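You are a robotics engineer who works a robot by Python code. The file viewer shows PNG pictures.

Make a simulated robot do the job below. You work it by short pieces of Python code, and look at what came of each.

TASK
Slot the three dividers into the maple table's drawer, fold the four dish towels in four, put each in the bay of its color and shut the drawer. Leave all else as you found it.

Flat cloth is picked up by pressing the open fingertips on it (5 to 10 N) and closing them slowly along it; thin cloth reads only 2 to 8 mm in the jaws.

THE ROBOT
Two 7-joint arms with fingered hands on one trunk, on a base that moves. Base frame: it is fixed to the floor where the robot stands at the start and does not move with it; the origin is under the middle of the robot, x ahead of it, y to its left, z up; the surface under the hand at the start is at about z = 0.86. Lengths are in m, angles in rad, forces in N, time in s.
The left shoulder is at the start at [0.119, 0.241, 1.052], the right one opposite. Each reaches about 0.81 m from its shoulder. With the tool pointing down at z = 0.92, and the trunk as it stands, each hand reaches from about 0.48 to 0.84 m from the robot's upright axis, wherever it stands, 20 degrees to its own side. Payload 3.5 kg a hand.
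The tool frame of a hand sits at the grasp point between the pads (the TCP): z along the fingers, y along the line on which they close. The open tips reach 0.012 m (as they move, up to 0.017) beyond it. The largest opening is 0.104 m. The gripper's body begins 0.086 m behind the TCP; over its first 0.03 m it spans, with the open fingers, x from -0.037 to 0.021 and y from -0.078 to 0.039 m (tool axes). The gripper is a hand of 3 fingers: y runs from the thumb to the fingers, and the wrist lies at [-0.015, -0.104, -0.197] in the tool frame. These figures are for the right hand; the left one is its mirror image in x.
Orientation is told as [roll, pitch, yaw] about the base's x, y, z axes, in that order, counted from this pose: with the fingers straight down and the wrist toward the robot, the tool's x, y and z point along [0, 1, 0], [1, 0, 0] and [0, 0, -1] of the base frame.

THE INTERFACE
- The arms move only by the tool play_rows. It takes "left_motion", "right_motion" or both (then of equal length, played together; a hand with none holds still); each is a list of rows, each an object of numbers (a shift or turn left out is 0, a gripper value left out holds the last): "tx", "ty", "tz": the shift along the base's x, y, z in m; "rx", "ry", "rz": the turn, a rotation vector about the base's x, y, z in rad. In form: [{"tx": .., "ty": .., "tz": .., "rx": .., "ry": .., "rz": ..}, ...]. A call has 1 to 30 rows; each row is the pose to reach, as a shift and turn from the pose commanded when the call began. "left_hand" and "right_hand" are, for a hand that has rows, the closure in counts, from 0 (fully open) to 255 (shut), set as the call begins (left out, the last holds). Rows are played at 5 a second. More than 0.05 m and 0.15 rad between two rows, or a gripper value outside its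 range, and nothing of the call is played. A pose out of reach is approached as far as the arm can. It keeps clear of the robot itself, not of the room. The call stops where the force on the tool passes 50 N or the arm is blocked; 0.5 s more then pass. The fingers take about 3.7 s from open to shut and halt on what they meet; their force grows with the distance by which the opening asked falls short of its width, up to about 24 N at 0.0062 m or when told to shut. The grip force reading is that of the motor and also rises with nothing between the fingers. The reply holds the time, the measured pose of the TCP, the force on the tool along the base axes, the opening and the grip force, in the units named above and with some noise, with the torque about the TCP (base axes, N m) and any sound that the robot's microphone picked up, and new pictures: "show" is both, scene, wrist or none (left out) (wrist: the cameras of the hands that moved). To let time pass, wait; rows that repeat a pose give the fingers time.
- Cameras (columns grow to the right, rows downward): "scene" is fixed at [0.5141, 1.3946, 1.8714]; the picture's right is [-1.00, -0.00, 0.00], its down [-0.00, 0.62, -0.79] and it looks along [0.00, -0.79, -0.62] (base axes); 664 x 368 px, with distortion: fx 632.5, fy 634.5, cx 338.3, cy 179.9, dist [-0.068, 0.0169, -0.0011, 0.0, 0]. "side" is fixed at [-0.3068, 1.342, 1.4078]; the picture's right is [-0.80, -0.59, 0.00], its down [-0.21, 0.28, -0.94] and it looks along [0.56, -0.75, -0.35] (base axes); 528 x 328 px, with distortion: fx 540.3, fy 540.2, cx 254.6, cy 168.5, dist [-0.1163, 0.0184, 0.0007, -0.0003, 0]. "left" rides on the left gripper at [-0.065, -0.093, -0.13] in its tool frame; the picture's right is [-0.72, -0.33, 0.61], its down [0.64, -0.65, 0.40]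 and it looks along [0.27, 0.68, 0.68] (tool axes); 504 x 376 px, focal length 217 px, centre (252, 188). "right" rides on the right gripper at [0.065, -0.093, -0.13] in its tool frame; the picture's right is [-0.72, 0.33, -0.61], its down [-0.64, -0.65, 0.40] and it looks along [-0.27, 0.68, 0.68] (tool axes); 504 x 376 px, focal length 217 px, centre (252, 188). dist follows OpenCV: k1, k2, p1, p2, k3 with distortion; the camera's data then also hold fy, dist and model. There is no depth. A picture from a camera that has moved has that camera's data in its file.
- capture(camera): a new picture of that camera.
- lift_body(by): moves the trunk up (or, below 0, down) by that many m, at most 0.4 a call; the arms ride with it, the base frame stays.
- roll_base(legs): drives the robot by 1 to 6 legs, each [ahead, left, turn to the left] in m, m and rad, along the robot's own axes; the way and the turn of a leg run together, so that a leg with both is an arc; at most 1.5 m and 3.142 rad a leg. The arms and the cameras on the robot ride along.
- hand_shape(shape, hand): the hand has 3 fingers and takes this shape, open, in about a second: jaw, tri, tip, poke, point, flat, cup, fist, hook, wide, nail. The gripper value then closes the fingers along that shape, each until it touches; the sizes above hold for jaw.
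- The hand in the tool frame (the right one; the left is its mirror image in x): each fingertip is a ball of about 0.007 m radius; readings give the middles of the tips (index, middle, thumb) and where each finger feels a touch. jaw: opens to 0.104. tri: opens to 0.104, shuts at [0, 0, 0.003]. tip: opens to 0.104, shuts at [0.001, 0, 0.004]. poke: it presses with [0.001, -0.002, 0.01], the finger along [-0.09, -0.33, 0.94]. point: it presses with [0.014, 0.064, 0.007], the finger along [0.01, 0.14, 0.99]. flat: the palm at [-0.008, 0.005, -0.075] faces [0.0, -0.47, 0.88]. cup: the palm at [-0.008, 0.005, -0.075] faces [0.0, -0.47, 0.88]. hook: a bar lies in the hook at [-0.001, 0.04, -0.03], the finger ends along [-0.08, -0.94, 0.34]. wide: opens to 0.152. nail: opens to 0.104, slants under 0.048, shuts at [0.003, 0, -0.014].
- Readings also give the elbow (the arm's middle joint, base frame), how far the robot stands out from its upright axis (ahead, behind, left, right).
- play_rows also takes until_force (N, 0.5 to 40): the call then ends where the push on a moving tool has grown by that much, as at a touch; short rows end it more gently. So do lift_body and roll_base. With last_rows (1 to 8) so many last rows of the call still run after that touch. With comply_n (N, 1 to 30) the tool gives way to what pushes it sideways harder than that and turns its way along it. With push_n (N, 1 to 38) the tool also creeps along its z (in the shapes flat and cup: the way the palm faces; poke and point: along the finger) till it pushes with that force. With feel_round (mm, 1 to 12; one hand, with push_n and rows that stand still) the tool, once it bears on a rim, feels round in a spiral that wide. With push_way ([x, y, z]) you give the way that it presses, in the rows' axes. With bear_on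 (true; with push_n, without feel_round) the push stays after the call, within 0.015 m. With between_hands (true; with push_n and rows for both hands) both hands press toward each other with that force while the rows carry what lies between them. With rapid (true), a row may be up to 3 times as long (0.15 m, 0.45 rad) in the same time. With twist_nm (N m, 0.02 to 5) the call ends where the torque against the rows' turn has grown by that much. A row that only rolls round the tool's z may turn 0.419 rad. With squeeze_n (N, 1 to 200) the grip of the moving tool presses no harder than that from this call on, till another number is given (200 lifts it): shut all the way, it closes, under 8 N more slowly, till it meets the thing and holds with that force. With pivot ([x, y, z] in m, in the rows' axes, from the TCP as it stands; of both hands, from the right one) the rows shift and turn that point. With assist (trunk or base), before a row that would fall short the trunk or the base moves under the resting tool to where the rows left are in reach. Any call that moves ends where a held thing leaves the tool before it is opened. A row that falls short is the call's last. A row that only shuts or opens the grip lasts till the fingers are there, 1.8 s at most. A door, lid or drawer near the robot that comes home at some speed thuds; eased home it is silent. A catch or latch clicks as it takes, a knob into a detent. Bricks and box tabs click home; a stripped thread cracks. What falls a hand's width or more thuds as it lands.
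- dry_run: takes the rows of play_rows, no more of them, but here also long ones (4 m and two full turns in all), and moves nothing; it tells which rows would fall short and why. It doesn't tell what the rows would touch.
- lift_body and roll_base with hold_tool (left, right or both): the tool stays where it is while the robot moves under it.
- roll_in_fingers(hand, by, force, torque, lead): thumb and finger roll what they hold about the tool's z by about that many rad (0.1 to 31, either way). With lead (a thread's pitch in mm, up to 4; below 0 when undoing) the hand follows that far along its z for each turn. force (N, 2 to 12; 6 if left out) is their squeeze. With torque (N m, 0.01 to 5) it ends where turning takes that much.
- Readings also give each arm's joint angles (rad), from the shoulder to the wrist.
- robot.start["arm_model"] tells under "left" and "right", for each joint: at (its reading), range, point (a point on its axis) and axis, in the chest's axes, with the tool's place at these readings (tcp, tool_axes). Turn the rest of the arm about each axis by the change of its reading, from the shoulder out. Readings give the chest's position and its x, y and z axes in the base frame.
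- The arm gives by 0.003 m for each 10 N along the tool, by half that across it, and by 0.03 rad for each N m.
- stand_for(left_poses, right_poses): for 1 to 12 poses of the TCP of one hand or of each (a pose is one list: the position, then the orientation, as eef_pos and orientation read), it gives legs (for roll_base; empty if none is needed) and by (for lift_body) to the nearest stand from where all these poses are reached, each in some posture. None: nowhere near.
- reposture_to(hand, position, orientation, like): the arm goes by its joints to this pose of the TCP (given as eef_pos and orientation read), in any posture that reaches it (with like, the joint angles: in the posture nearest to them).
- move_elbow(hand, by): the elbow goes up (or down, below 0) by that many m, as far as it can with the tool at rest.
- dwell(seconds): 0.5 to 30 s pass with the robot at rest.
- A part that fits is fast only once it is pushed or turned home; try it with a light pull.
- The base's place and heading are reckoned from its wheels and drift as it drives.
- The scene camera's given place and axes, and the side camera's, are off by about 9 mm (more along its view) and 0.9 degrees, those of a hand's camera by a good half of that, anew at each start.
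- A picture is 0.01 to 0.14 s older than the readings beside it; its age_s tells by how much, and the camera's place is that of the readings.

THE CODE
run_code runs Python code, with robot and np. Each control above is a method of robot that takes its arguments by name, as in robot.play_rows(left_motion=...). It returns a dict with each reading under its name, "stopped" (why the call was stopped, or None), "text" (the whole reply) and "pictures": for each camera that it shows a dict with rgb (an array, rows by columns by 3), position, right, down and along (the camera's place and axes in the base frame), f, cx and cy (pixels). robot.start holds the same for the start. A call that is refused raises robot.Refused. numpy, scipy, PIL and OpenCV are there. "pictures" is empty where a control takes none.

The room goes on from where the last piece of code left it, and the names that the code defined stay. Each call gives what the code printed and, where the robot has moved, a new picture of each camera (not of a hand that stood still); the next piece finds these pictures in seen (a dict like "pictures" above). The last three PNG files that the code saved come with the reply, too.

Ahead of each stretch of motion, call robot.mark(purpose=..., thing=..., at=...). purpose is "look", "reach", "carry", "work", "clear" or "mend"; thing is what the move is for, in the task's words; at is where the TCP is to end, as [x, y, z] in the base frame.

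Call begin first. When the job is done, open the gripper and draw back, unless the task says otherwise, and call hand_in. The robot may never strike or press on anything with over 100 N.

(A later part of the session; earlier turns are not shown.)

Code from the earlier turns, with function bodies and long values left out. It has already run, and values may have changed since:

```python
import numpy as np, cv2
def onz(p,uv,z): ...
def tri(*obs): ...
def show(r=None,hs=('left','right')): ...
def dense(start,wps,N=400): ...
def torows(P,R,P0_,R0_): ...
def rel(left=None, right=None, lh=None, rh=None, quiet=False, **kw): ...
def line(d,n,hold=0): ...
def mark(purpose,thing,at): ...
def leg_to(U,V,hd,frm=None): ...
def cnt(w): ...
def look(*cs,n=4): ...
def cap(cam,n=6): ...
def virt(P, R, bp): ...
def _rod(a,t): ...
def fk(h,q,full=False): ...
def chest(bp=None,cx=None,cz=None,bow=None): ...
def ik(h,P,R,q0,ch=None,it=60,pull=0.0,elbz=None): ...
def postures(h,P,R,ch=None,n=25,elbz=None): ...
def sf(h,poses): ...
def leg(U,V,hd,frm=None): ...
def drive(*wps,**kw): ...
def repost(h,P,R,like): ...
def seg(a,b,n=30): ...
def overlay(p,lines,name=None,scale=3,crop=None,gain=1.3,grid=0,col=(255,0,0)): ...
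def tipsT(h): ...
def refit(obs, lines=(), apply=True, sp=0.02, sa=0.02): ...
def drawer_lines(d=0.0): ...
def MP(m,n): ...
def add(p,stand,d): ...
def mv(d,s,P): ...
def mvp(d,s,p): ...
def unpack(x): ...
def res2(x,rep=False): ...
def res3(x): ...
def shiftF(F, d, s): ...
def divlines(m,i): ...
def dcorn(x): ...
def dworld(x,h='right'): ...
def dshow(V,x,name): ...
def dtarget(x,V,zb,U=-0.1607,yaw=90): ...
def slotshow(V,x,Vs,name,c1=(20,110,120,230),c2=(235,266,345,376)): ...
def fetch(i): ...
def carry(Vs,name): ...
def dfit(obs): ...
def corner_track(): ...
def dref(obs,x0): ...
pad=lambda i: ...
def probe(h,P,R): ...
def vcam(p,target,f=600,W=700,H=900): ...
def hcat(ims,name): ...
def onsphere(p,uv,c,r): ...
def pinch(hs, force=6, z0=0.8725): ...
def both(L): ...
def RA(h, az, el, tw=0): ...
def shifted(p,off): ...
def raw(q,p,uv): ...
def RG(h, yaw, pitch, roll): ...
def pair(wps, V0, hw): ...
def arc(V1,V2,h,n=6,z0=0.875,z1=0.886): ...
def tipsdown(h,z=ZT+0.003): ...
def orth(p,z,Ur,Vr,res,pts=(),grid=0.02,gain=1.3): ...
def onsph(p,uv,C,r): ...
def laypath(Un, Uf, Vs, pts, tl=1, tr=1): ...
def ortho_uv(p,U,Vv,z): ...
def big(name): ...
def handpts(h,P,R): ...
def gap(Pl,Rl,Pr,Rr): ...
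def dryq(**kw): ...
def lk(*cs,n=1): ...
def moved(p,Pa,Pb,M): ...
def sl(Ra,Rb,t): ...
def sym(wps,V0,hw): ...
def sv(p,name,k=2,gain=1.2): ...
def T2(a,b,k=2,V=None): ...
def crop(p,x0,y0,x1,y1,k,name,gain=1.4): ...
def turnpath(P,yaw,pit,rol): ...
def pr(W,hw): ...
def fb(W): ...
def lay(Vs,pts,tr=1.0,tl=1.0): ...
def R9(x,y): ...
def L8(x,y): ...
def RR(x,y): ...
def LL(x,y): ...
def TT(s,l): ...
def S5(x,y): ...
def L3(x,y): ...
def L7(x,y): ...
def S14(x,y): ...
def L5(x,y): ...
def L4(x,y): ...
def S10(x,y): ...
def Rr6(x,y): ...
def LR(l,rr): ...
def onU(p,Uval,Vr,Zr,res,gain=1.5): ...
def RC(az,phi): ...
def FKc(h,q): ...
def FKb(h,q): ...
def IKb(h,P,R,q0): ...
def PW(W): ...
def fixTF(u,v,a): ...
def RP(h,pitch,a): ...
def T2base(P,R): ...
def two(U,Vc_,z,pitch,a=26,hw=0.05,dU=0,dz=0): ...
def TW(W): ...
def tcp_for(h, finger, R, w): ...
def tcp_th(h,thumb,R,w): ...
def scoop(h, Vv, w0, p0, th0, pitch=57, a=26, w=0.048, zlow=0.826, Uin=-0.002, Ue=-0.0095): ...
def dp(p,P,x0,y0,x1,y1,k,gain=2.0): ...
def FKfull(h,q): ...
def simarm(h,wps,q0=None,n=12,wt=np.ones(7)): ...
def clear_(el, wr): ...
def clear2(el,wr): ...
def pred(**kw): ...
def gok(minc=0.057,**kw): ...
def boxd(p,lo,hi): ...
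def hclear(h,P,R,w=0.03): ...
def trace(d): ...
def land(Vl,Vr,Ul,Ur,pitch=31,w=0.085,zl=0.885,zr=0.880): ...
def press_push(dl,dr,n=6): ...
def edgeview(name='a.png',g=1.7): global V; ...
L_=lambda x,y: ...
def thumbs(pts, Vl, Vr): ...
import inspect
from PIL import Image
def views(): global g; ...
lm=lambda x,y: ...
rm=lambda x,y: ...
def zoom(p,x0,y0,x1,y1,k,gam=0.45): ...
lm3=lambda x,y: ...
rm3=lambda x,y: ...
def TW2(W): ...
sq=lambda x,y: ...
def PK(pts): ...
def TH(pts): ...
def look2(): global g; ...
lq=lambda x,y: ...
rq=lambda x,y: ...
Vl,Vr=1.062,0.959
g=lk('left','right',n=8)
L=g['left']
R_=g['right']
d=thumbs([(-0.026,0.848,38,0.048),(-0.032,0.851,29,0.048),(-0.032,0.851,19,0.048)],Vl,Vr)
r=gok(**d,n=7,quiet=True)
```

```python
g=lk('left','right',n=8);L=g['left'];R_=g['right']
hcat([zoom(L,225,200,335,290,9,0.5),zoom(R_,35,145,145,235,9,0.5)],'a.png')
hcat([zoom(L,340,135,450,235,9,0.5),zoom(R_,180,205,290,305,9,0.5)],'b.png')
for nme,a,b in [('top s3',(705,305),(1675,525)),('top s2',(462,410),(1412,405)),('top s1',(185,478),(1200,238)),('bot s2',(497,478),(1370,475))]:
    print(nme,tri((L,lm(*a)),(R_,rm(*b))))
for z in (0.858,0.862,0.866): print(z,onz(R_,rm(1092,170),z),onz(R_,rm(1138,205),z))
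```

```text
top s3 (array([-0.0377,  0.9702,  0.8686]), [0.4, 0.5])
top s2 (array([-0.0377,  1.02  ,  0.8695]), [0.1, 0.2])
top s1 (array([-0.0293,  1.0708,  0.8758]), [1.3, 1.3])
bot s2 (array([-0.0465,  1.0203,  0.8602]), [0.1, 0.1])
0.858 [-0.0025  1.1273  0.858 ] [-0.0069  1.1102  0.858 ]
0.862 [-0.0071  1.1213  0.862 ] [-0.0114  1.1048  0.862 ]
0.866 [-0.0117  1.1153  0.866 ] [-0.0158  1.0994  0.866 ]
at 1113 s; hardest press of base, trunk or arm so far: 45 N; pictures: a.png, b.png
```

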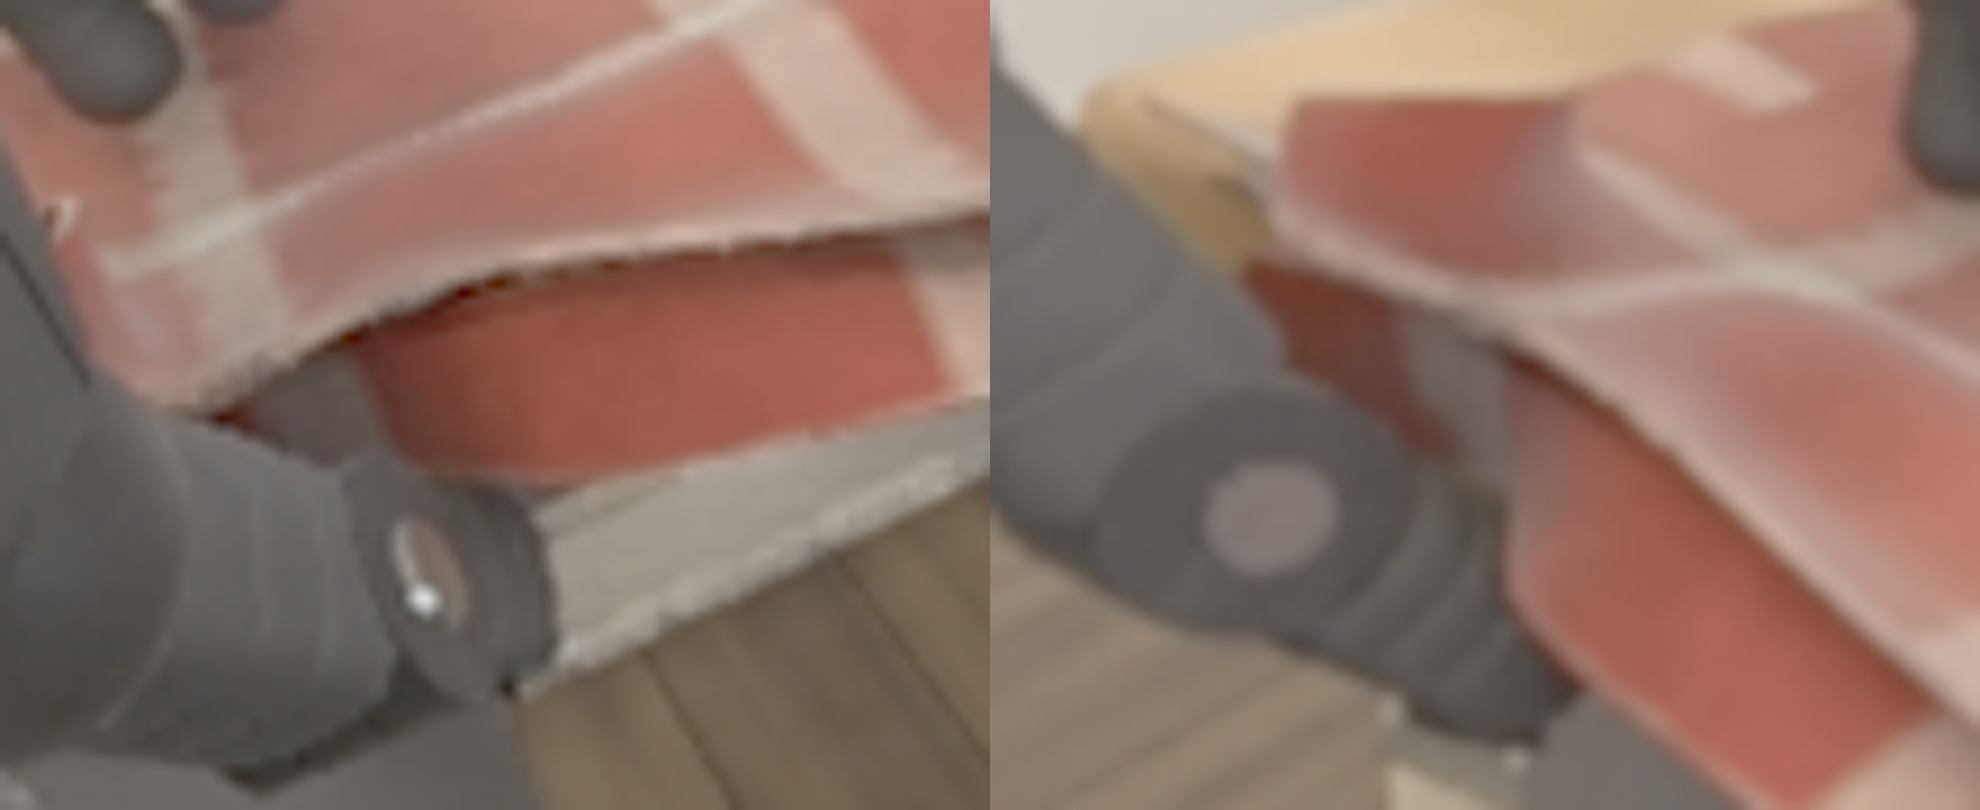

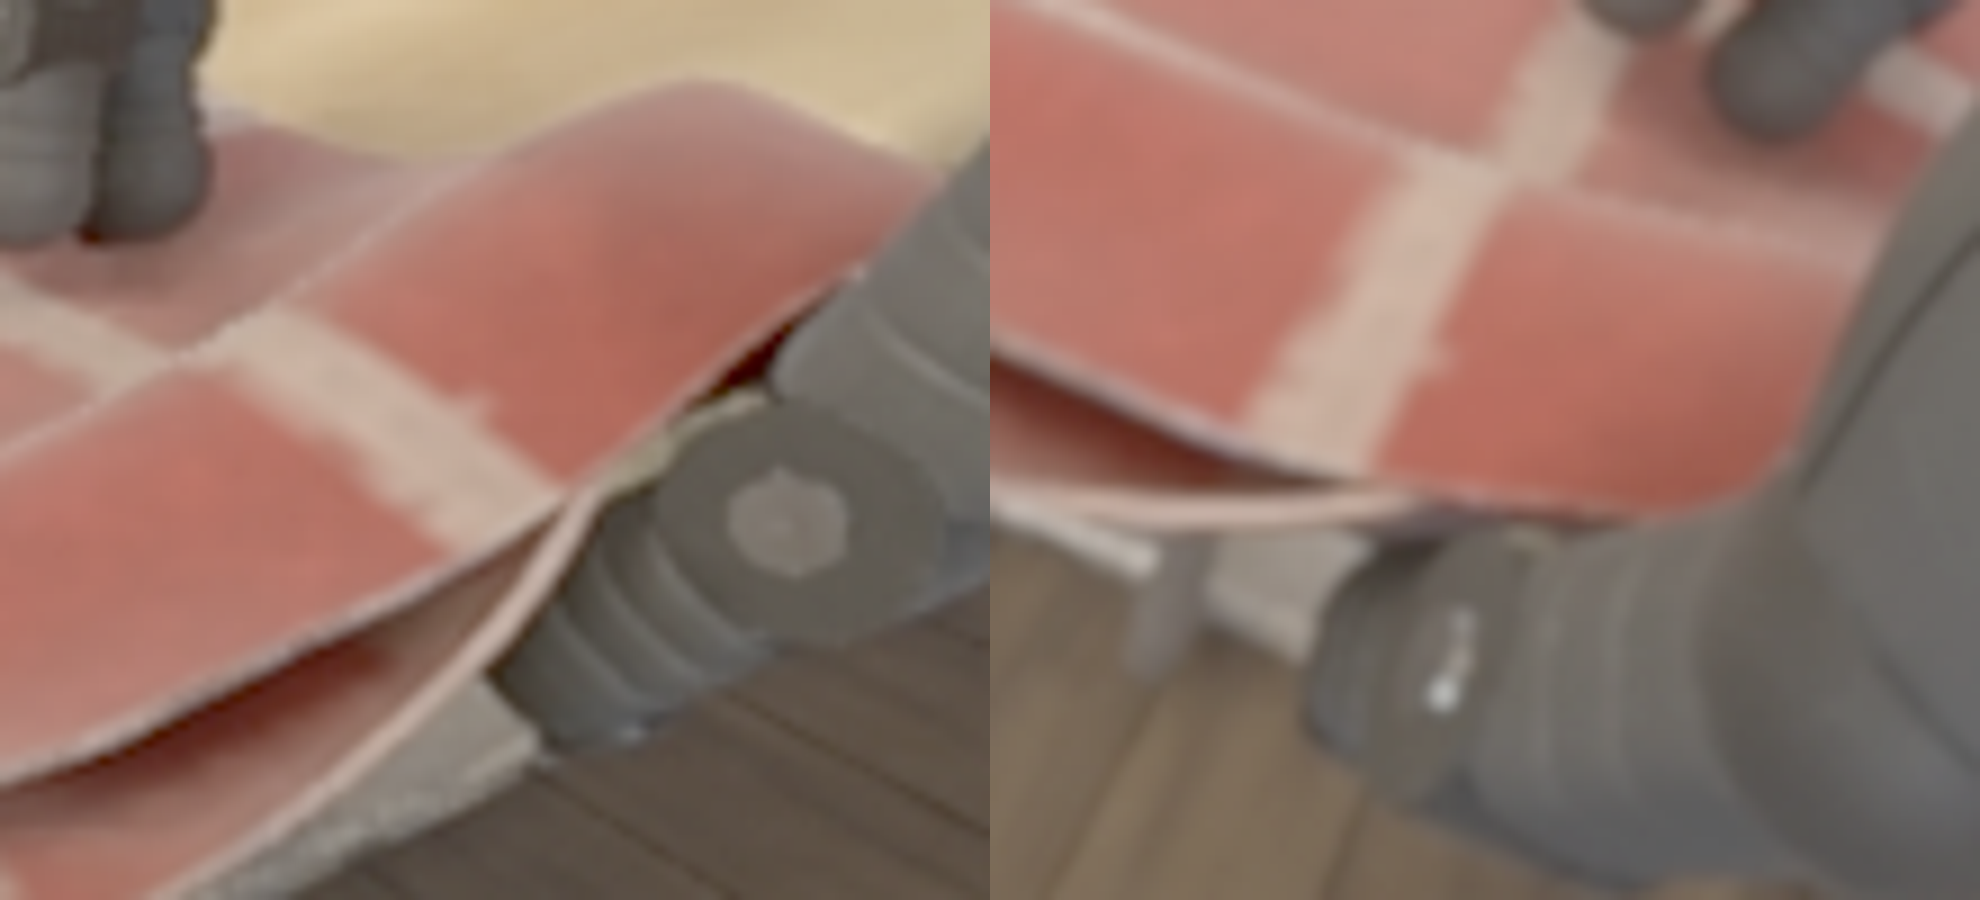

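```python
n=6
rows_l=[(0,0,-0.002),(0,0,-0.003),(0,0,-0.003)]+[(-0.021*(i+1)/n,0,-0.003) for i in range(n)]
rows_r=[(0,0,-0.002),(0,0,-0.003),(0,0,-0.003)]+[(-0.021*(i+1)/n,0,-0.003) for i in range(n)]
r=rel(left=rows_l,right=rows_r,push_n=3,push_way=[0,0,-1])
print(np.round(tipsT('left'),4),np.round(tipsT('right'),4))
edgeview('c.png')
g=lk('left','right',n=6);L=g['left'];R_=g['right']
hcat([zoom(L,225,200,335,290,9,0.5),zoom(R_,35,145,145,235,9,0.5)],'a.png')
```

```text
t=1115.8 stopped=None base [-0.737  0.995 -1.289] chest z 1.0543
  left [-0.0232  1.0636  0.8683] [ -0.1  19.2 -26. ] F [0.5 1.  3.6] w 0.0502 gf 0.0 elb [-0.34  1.36  1.1 ] q [2.11, 0.54, -2.12, 1.61, 0.5, -0.52, 2.04]
  right [-0.0236  0.9583  0.8675] [-0.  19.6 26.3] F [1.4 0.5 4. ] w 0.05 gf 0.0 elb [-0.36  0.65  0.95] q [1.45, 0.43, -1.16, 1.53, 0.54, -0.88, 1.23]
  | left joints allow a turn about the tool's z of: [1.745, -2.094]
  | right joints allow a turn about the tool's z of: [1.745, -0.524]
  | hardest press of base, trunk or arm so far: 45 N
  | stops so far: 1
[[ 0.0076  1.057   0.8782]
 [ 0.01    1.0716  0.8703]
 [-0.053   1.062   0.8553]] [[ 0.0068  0.9661  0.8778]
 [ 0.0096  0.9502  0.87  ]
 [-0.0538  0.96    0.8546]]
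at 1116 s; hardest press of base, trunk or arm so far: 45 N; pictures: scene, right, left, side, c.png, a.png
```

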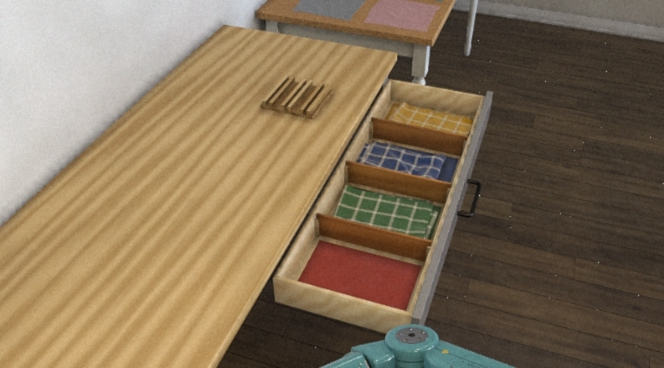

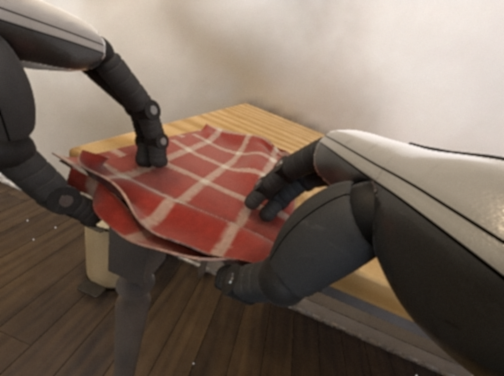

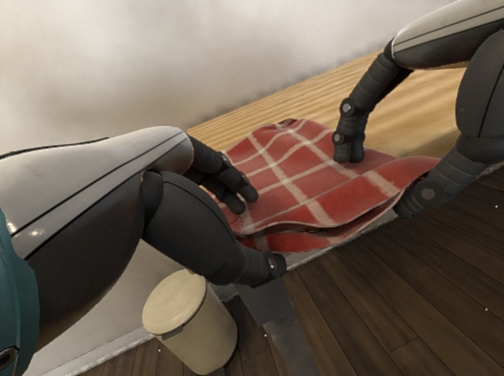

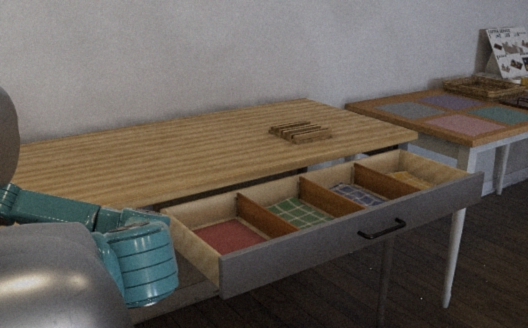

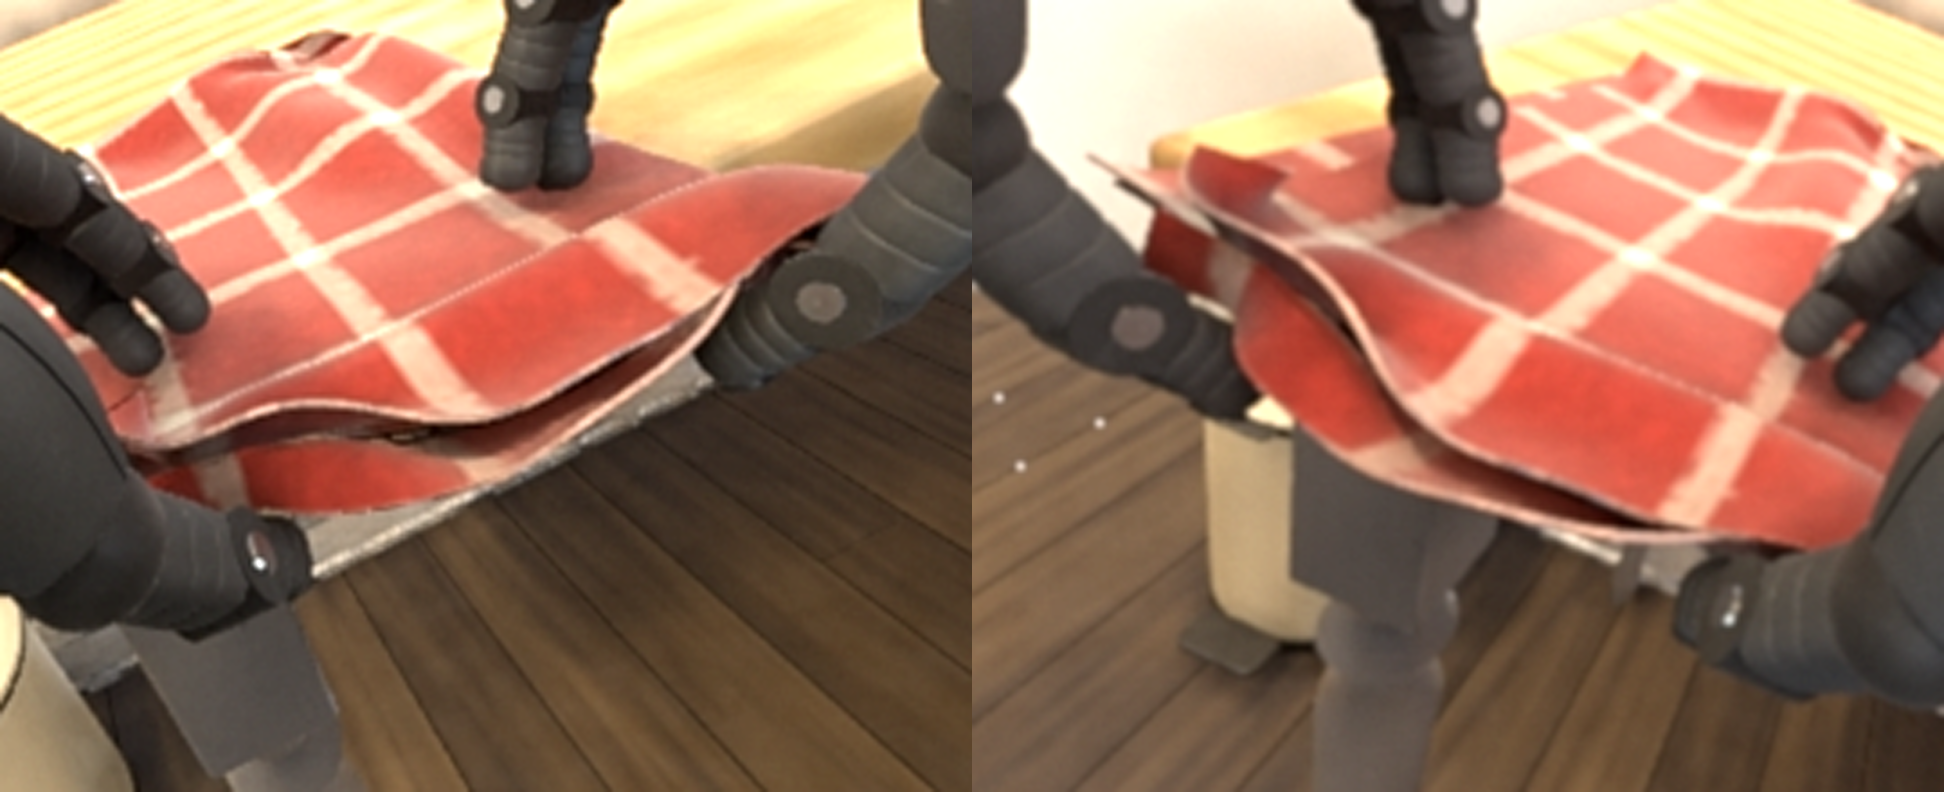

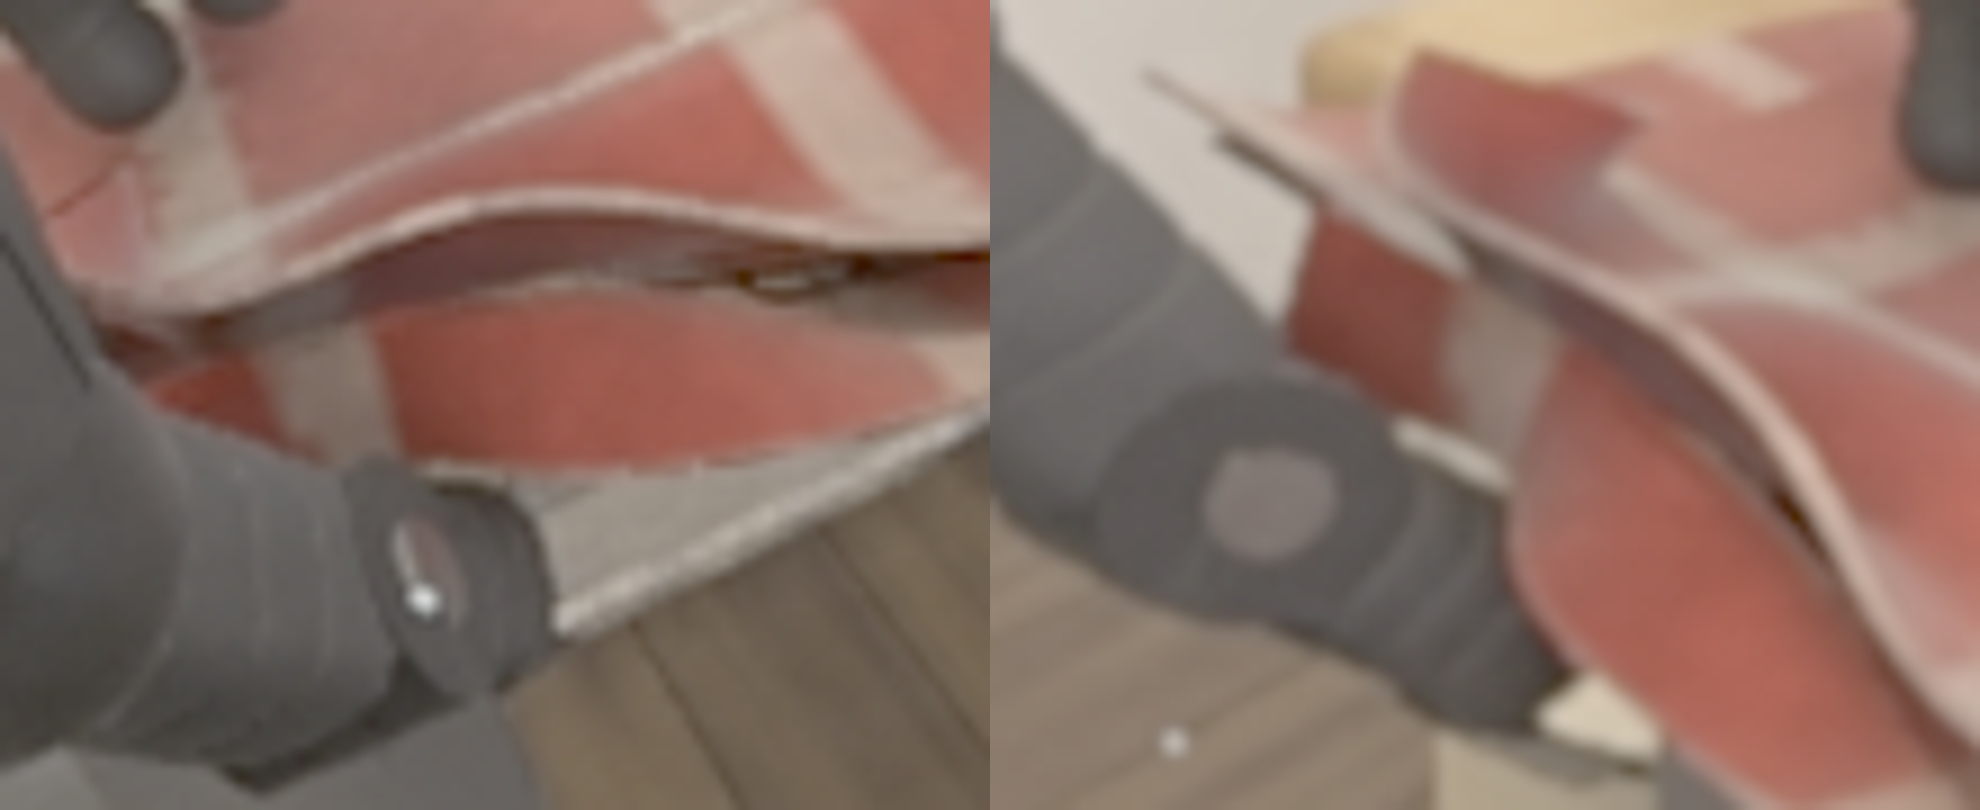

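```python
mark('reach','red dish towel',(-0.02,1.01,0.875))
d=thumbs([(-0.054,0.856,32,0.05),(-0.054,0.857,44,0.05),(-0.053,0.858,54,0.05)],Vl,Vr)
print(pred(**d))
r=gok(**d,n=8,quiet=True); print(r['stopped'])
d=thumbs([(-0.037,0.859,55,0.05)],Vl,Vr)
r=gok(**d,n=4)
print(np.round(tipsT('left'),4),np.round(tipsT('right'),4))
edgeview('c.png')
g=lk('left','right',n=6);L=g['left'];R_=g['right']
hcat([zoom(L,225,200,335,290,9,0.5),zoom(R_,35,145,145,235,9,0.5)],'a.png')
hcat([zoom(L,340,135,450,235,9,0.5),zoom(R_,180,205,290,305,9,0.5)],'b.png')
```

```text
{'left': (np.float64(0.225), [-0.36, 1.39, 1.0], [1.72, 0.66, -1.88, 1.78, -0.58, -0.92, 2.35]), 'right': (np.float64(0.181), [-0.41, 0.65, 0.86], [1.07, 0.43, -0.99, 1.7, -0.48, -0.61, 1.53])}
None
pred {'left': (np.float64(0.224), [-0.35, 1.39, 1.0], [1.71, 0.64, -1.86, 1.71, -0.61, -0.88, 2.37]), 'right': (np.float64(0.185), [-0.41, 0.65, 0.86], [1.08, 0.4, -0.98, 1.63, -0.51, -0.56, 1.55])}
t=1119.3 stopped=None base [-0.737  0.995 -1.289] chest z 1.0531
  left [-0.0194  1.0634  0.8871] [ -0.   54.9 -25.8] F [-0.9  0.1  0. ] w 0.05 gf 0.1 elb [-0.35  1.39  1.  ] q [1.72, 0.64, -1.87, 1.71, -0.61, -0.89, 2.38]
  right [-0.02    0.9576  0.8869] [-0.3 54.9 26.3] F [-2.   0.7 -3.7] w 0.05 gf 0.0 elb [-0.41  0.65  0.86] q [1.08, 0.4, -0.97, 1.62, -0.51, -0.56, 1.55]
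  | left joints allow a turn about the tool's z of: [1.571, -3.316]
  | right joints allow a turn about the tool's z of: [3.142, -5.585]
  | hardest press of base, trunk or arm so far: 45 N
  | stops so far: 1
[[-0.0001  1.0569  0.9131]
 [ 0.0064  1.0715  0.9081]
 [-0.036   1.0618  0.8591]] [[-0.0011  0.9653  0.9129]
 [ 0.0057  0.9493  0.9081]
 [-0.0372  0.9593  0.8589]]
at 1120 s; hardest press of base, trunk or arm so far: 45 N; pictures: scene, right, left, side, c.png, a.png, b.png
```

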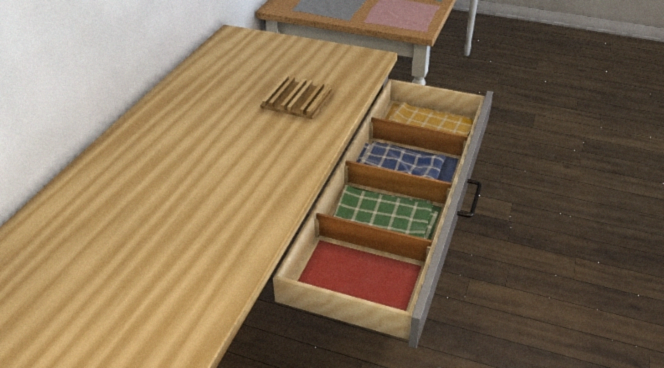

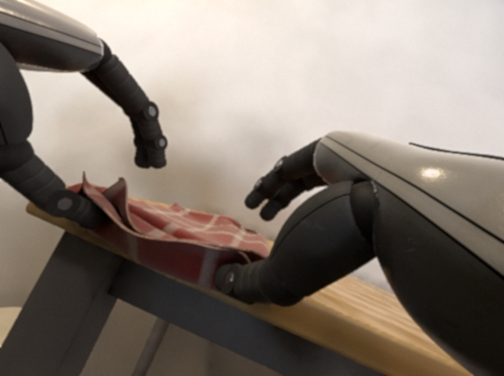

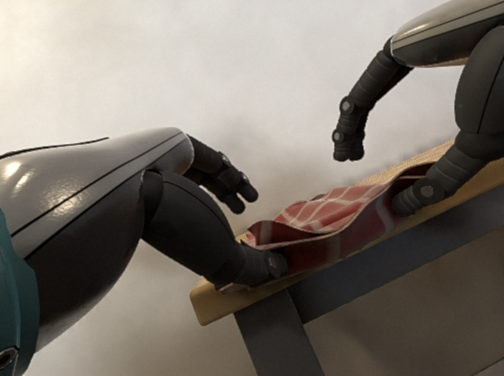

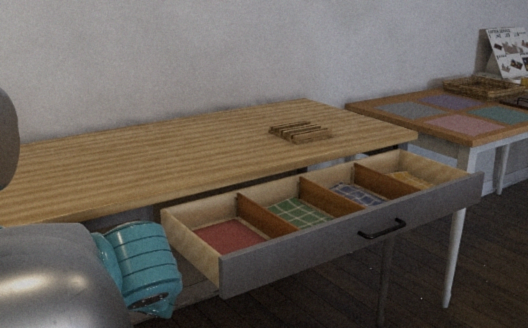

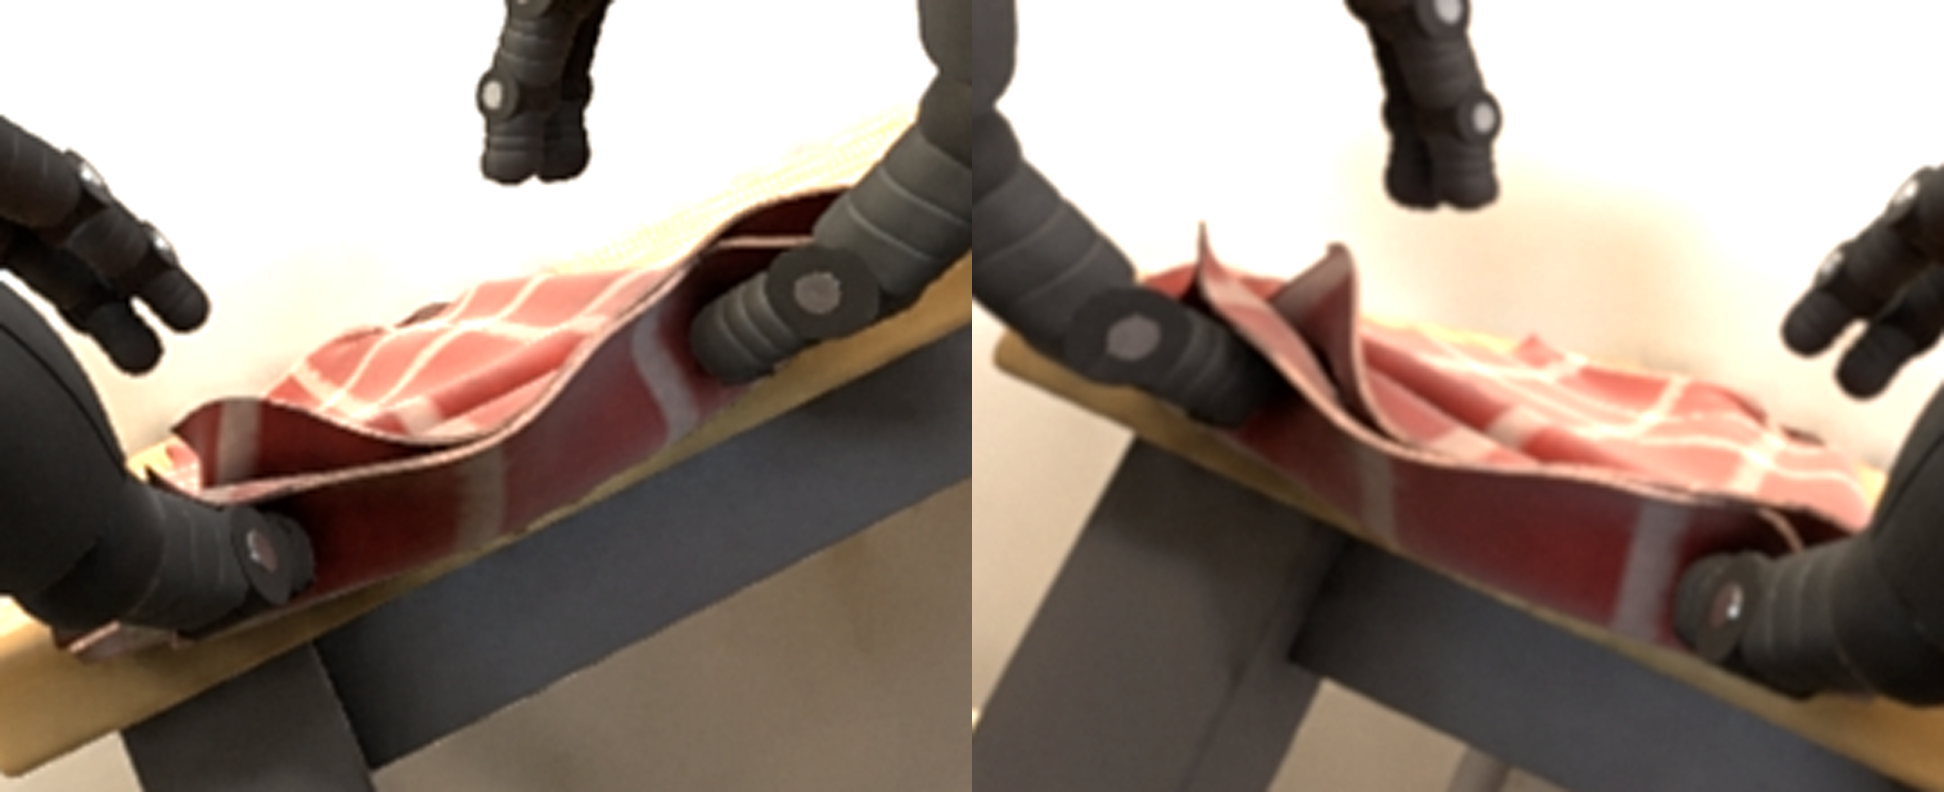

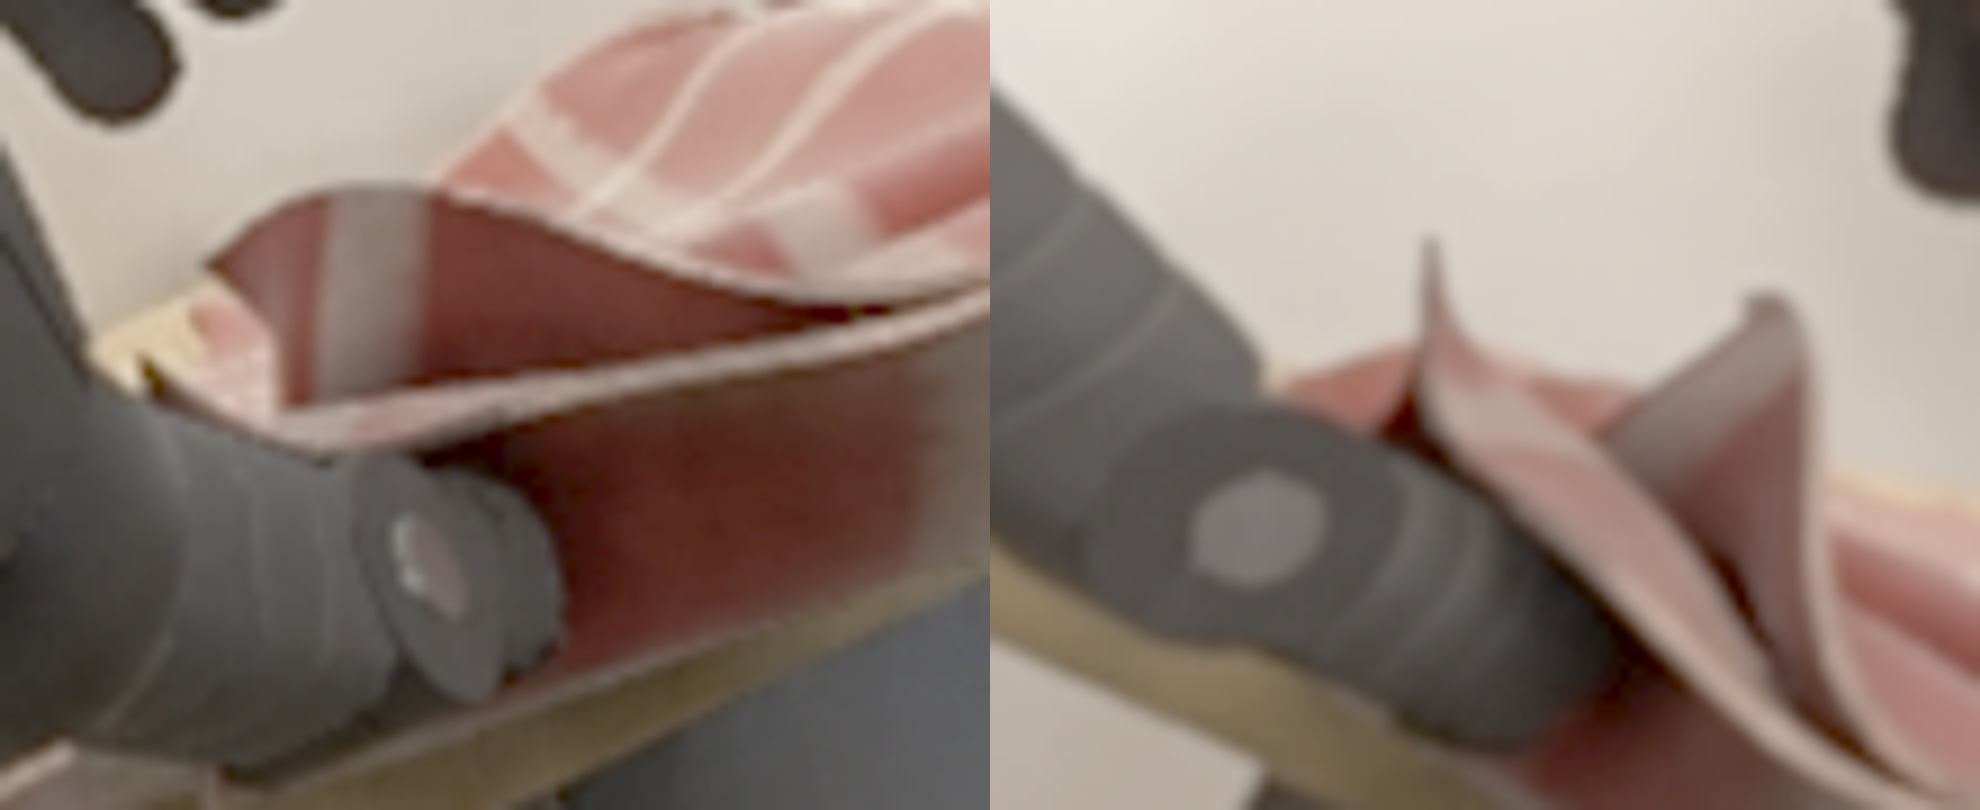

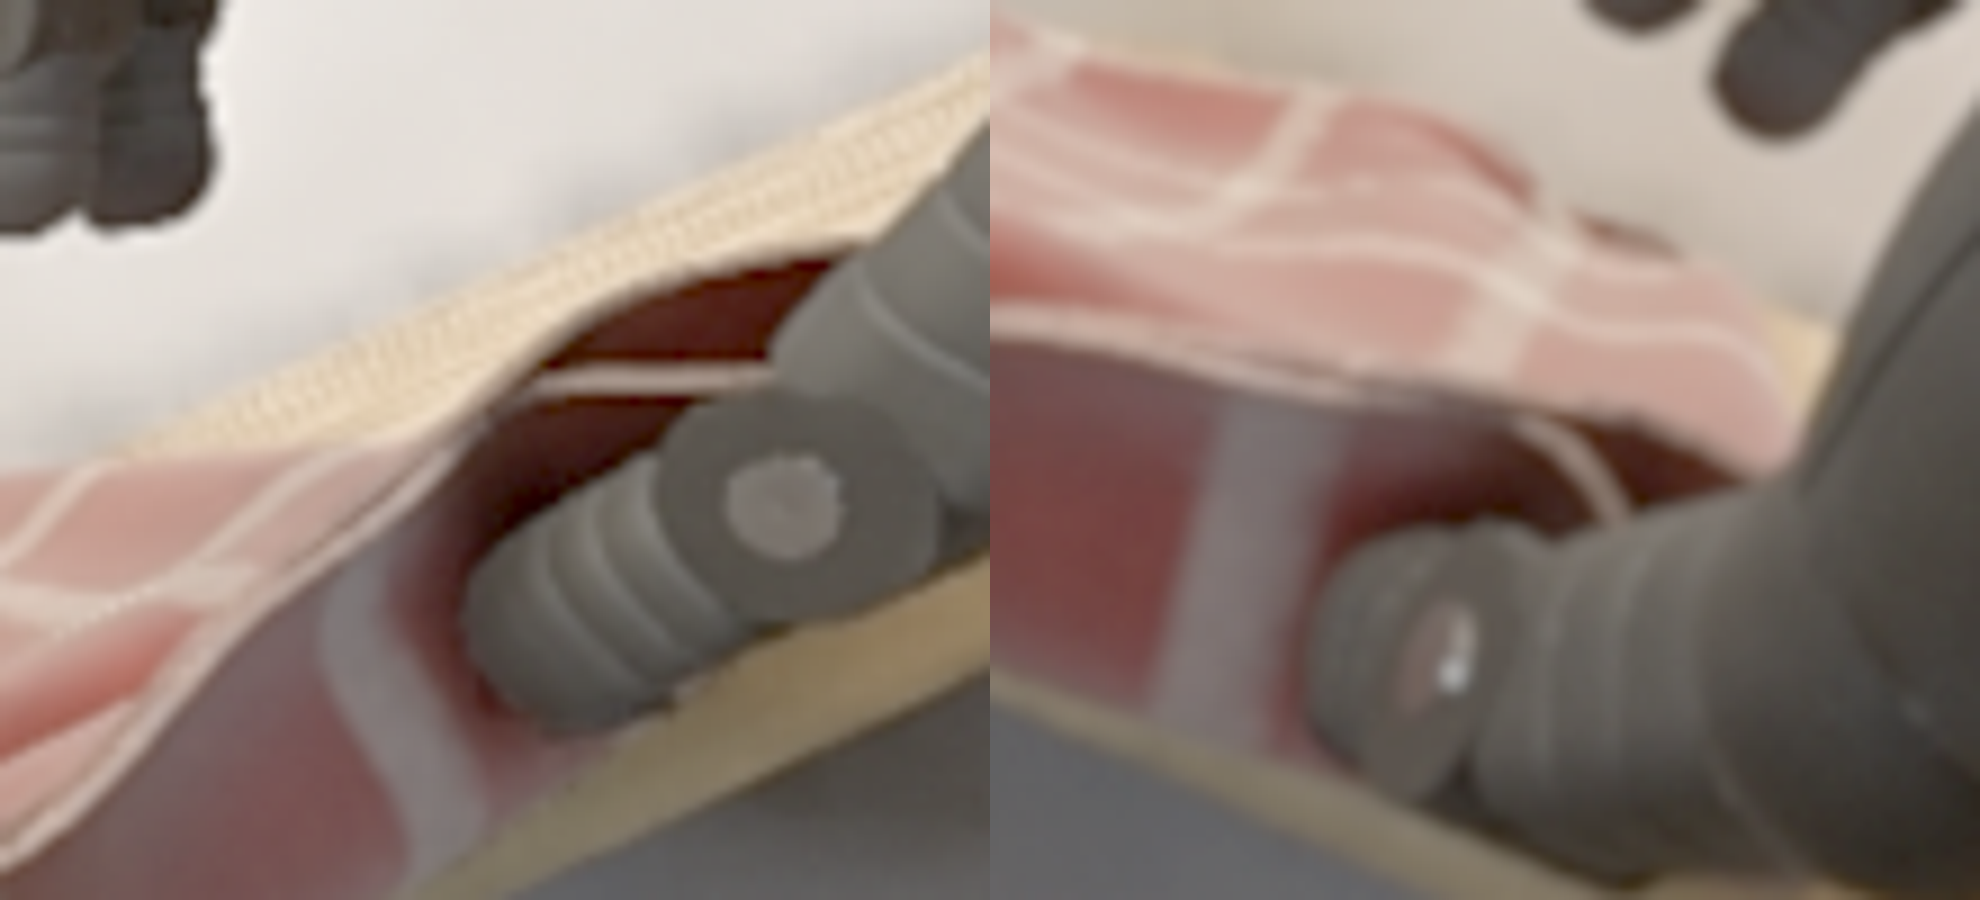

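```python
mark('mend','red dish towel',(0.028,1.01,0.865))
d=thumbs([(-0.040,0.858,36,0.05),(-0.038,0.855,17.5,0.05)],Vl,Vr)
r=gok(**d,n=7,quiet=True); print(r['stopped'],np.round(tipsT('left'),4),np.round(tipsT('right'),4))
n=8
rows=[(0,0,-0.002),(0,0,-0.002)]+[(0.033*(i+1)/n,0,-0.002-0.002*min(1,(i+1)/3)) for i in range(n)]
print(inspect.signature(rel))
```

```text
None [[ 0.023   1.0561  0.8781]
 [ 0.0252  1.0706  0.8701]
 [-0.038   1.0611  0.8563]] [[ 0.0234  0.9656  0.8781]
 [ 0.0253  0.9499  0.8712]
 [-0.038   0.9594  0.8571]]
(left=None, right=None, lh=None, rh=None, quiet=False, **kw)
at 1121 s; hardest press of base, trunk or arm so far: 45 N; pictures: scene, right, left, side
```

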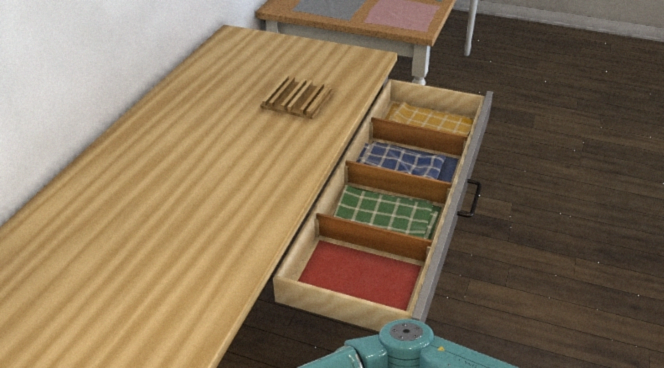

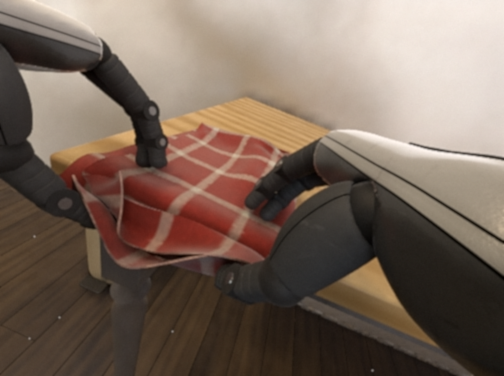

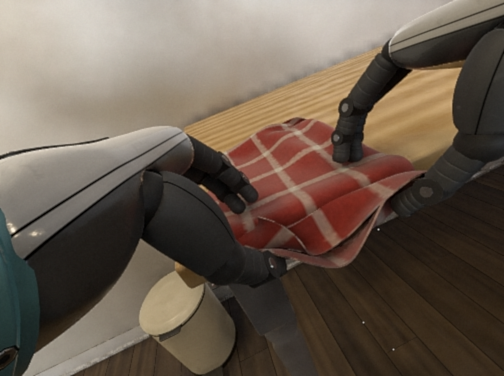

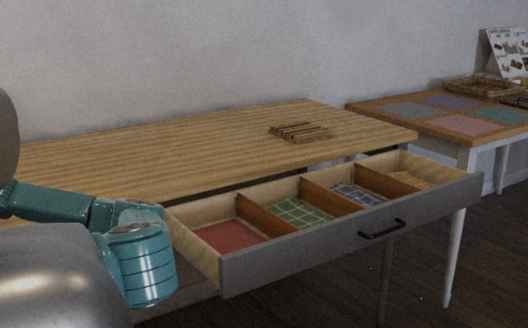

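```python
edgeview('c.png',1.4)
g=lk('left','right',n=6);L=g['left'];R_=g['right']
hcat([zoom(L,225,190,345,290,8,0.5),zoom(R_,45,145,165,245,8,0.5)],'a.png')
hcat([zoom(L,330,140,450,260,8,0.5),zoom(R_,170,190,290,310,8,0.5)],'b.png')
```

```text
at 1121 s; hardest press of base, trunk or arm so far: 45 N; pictures: c.png, a.png, b.png
```

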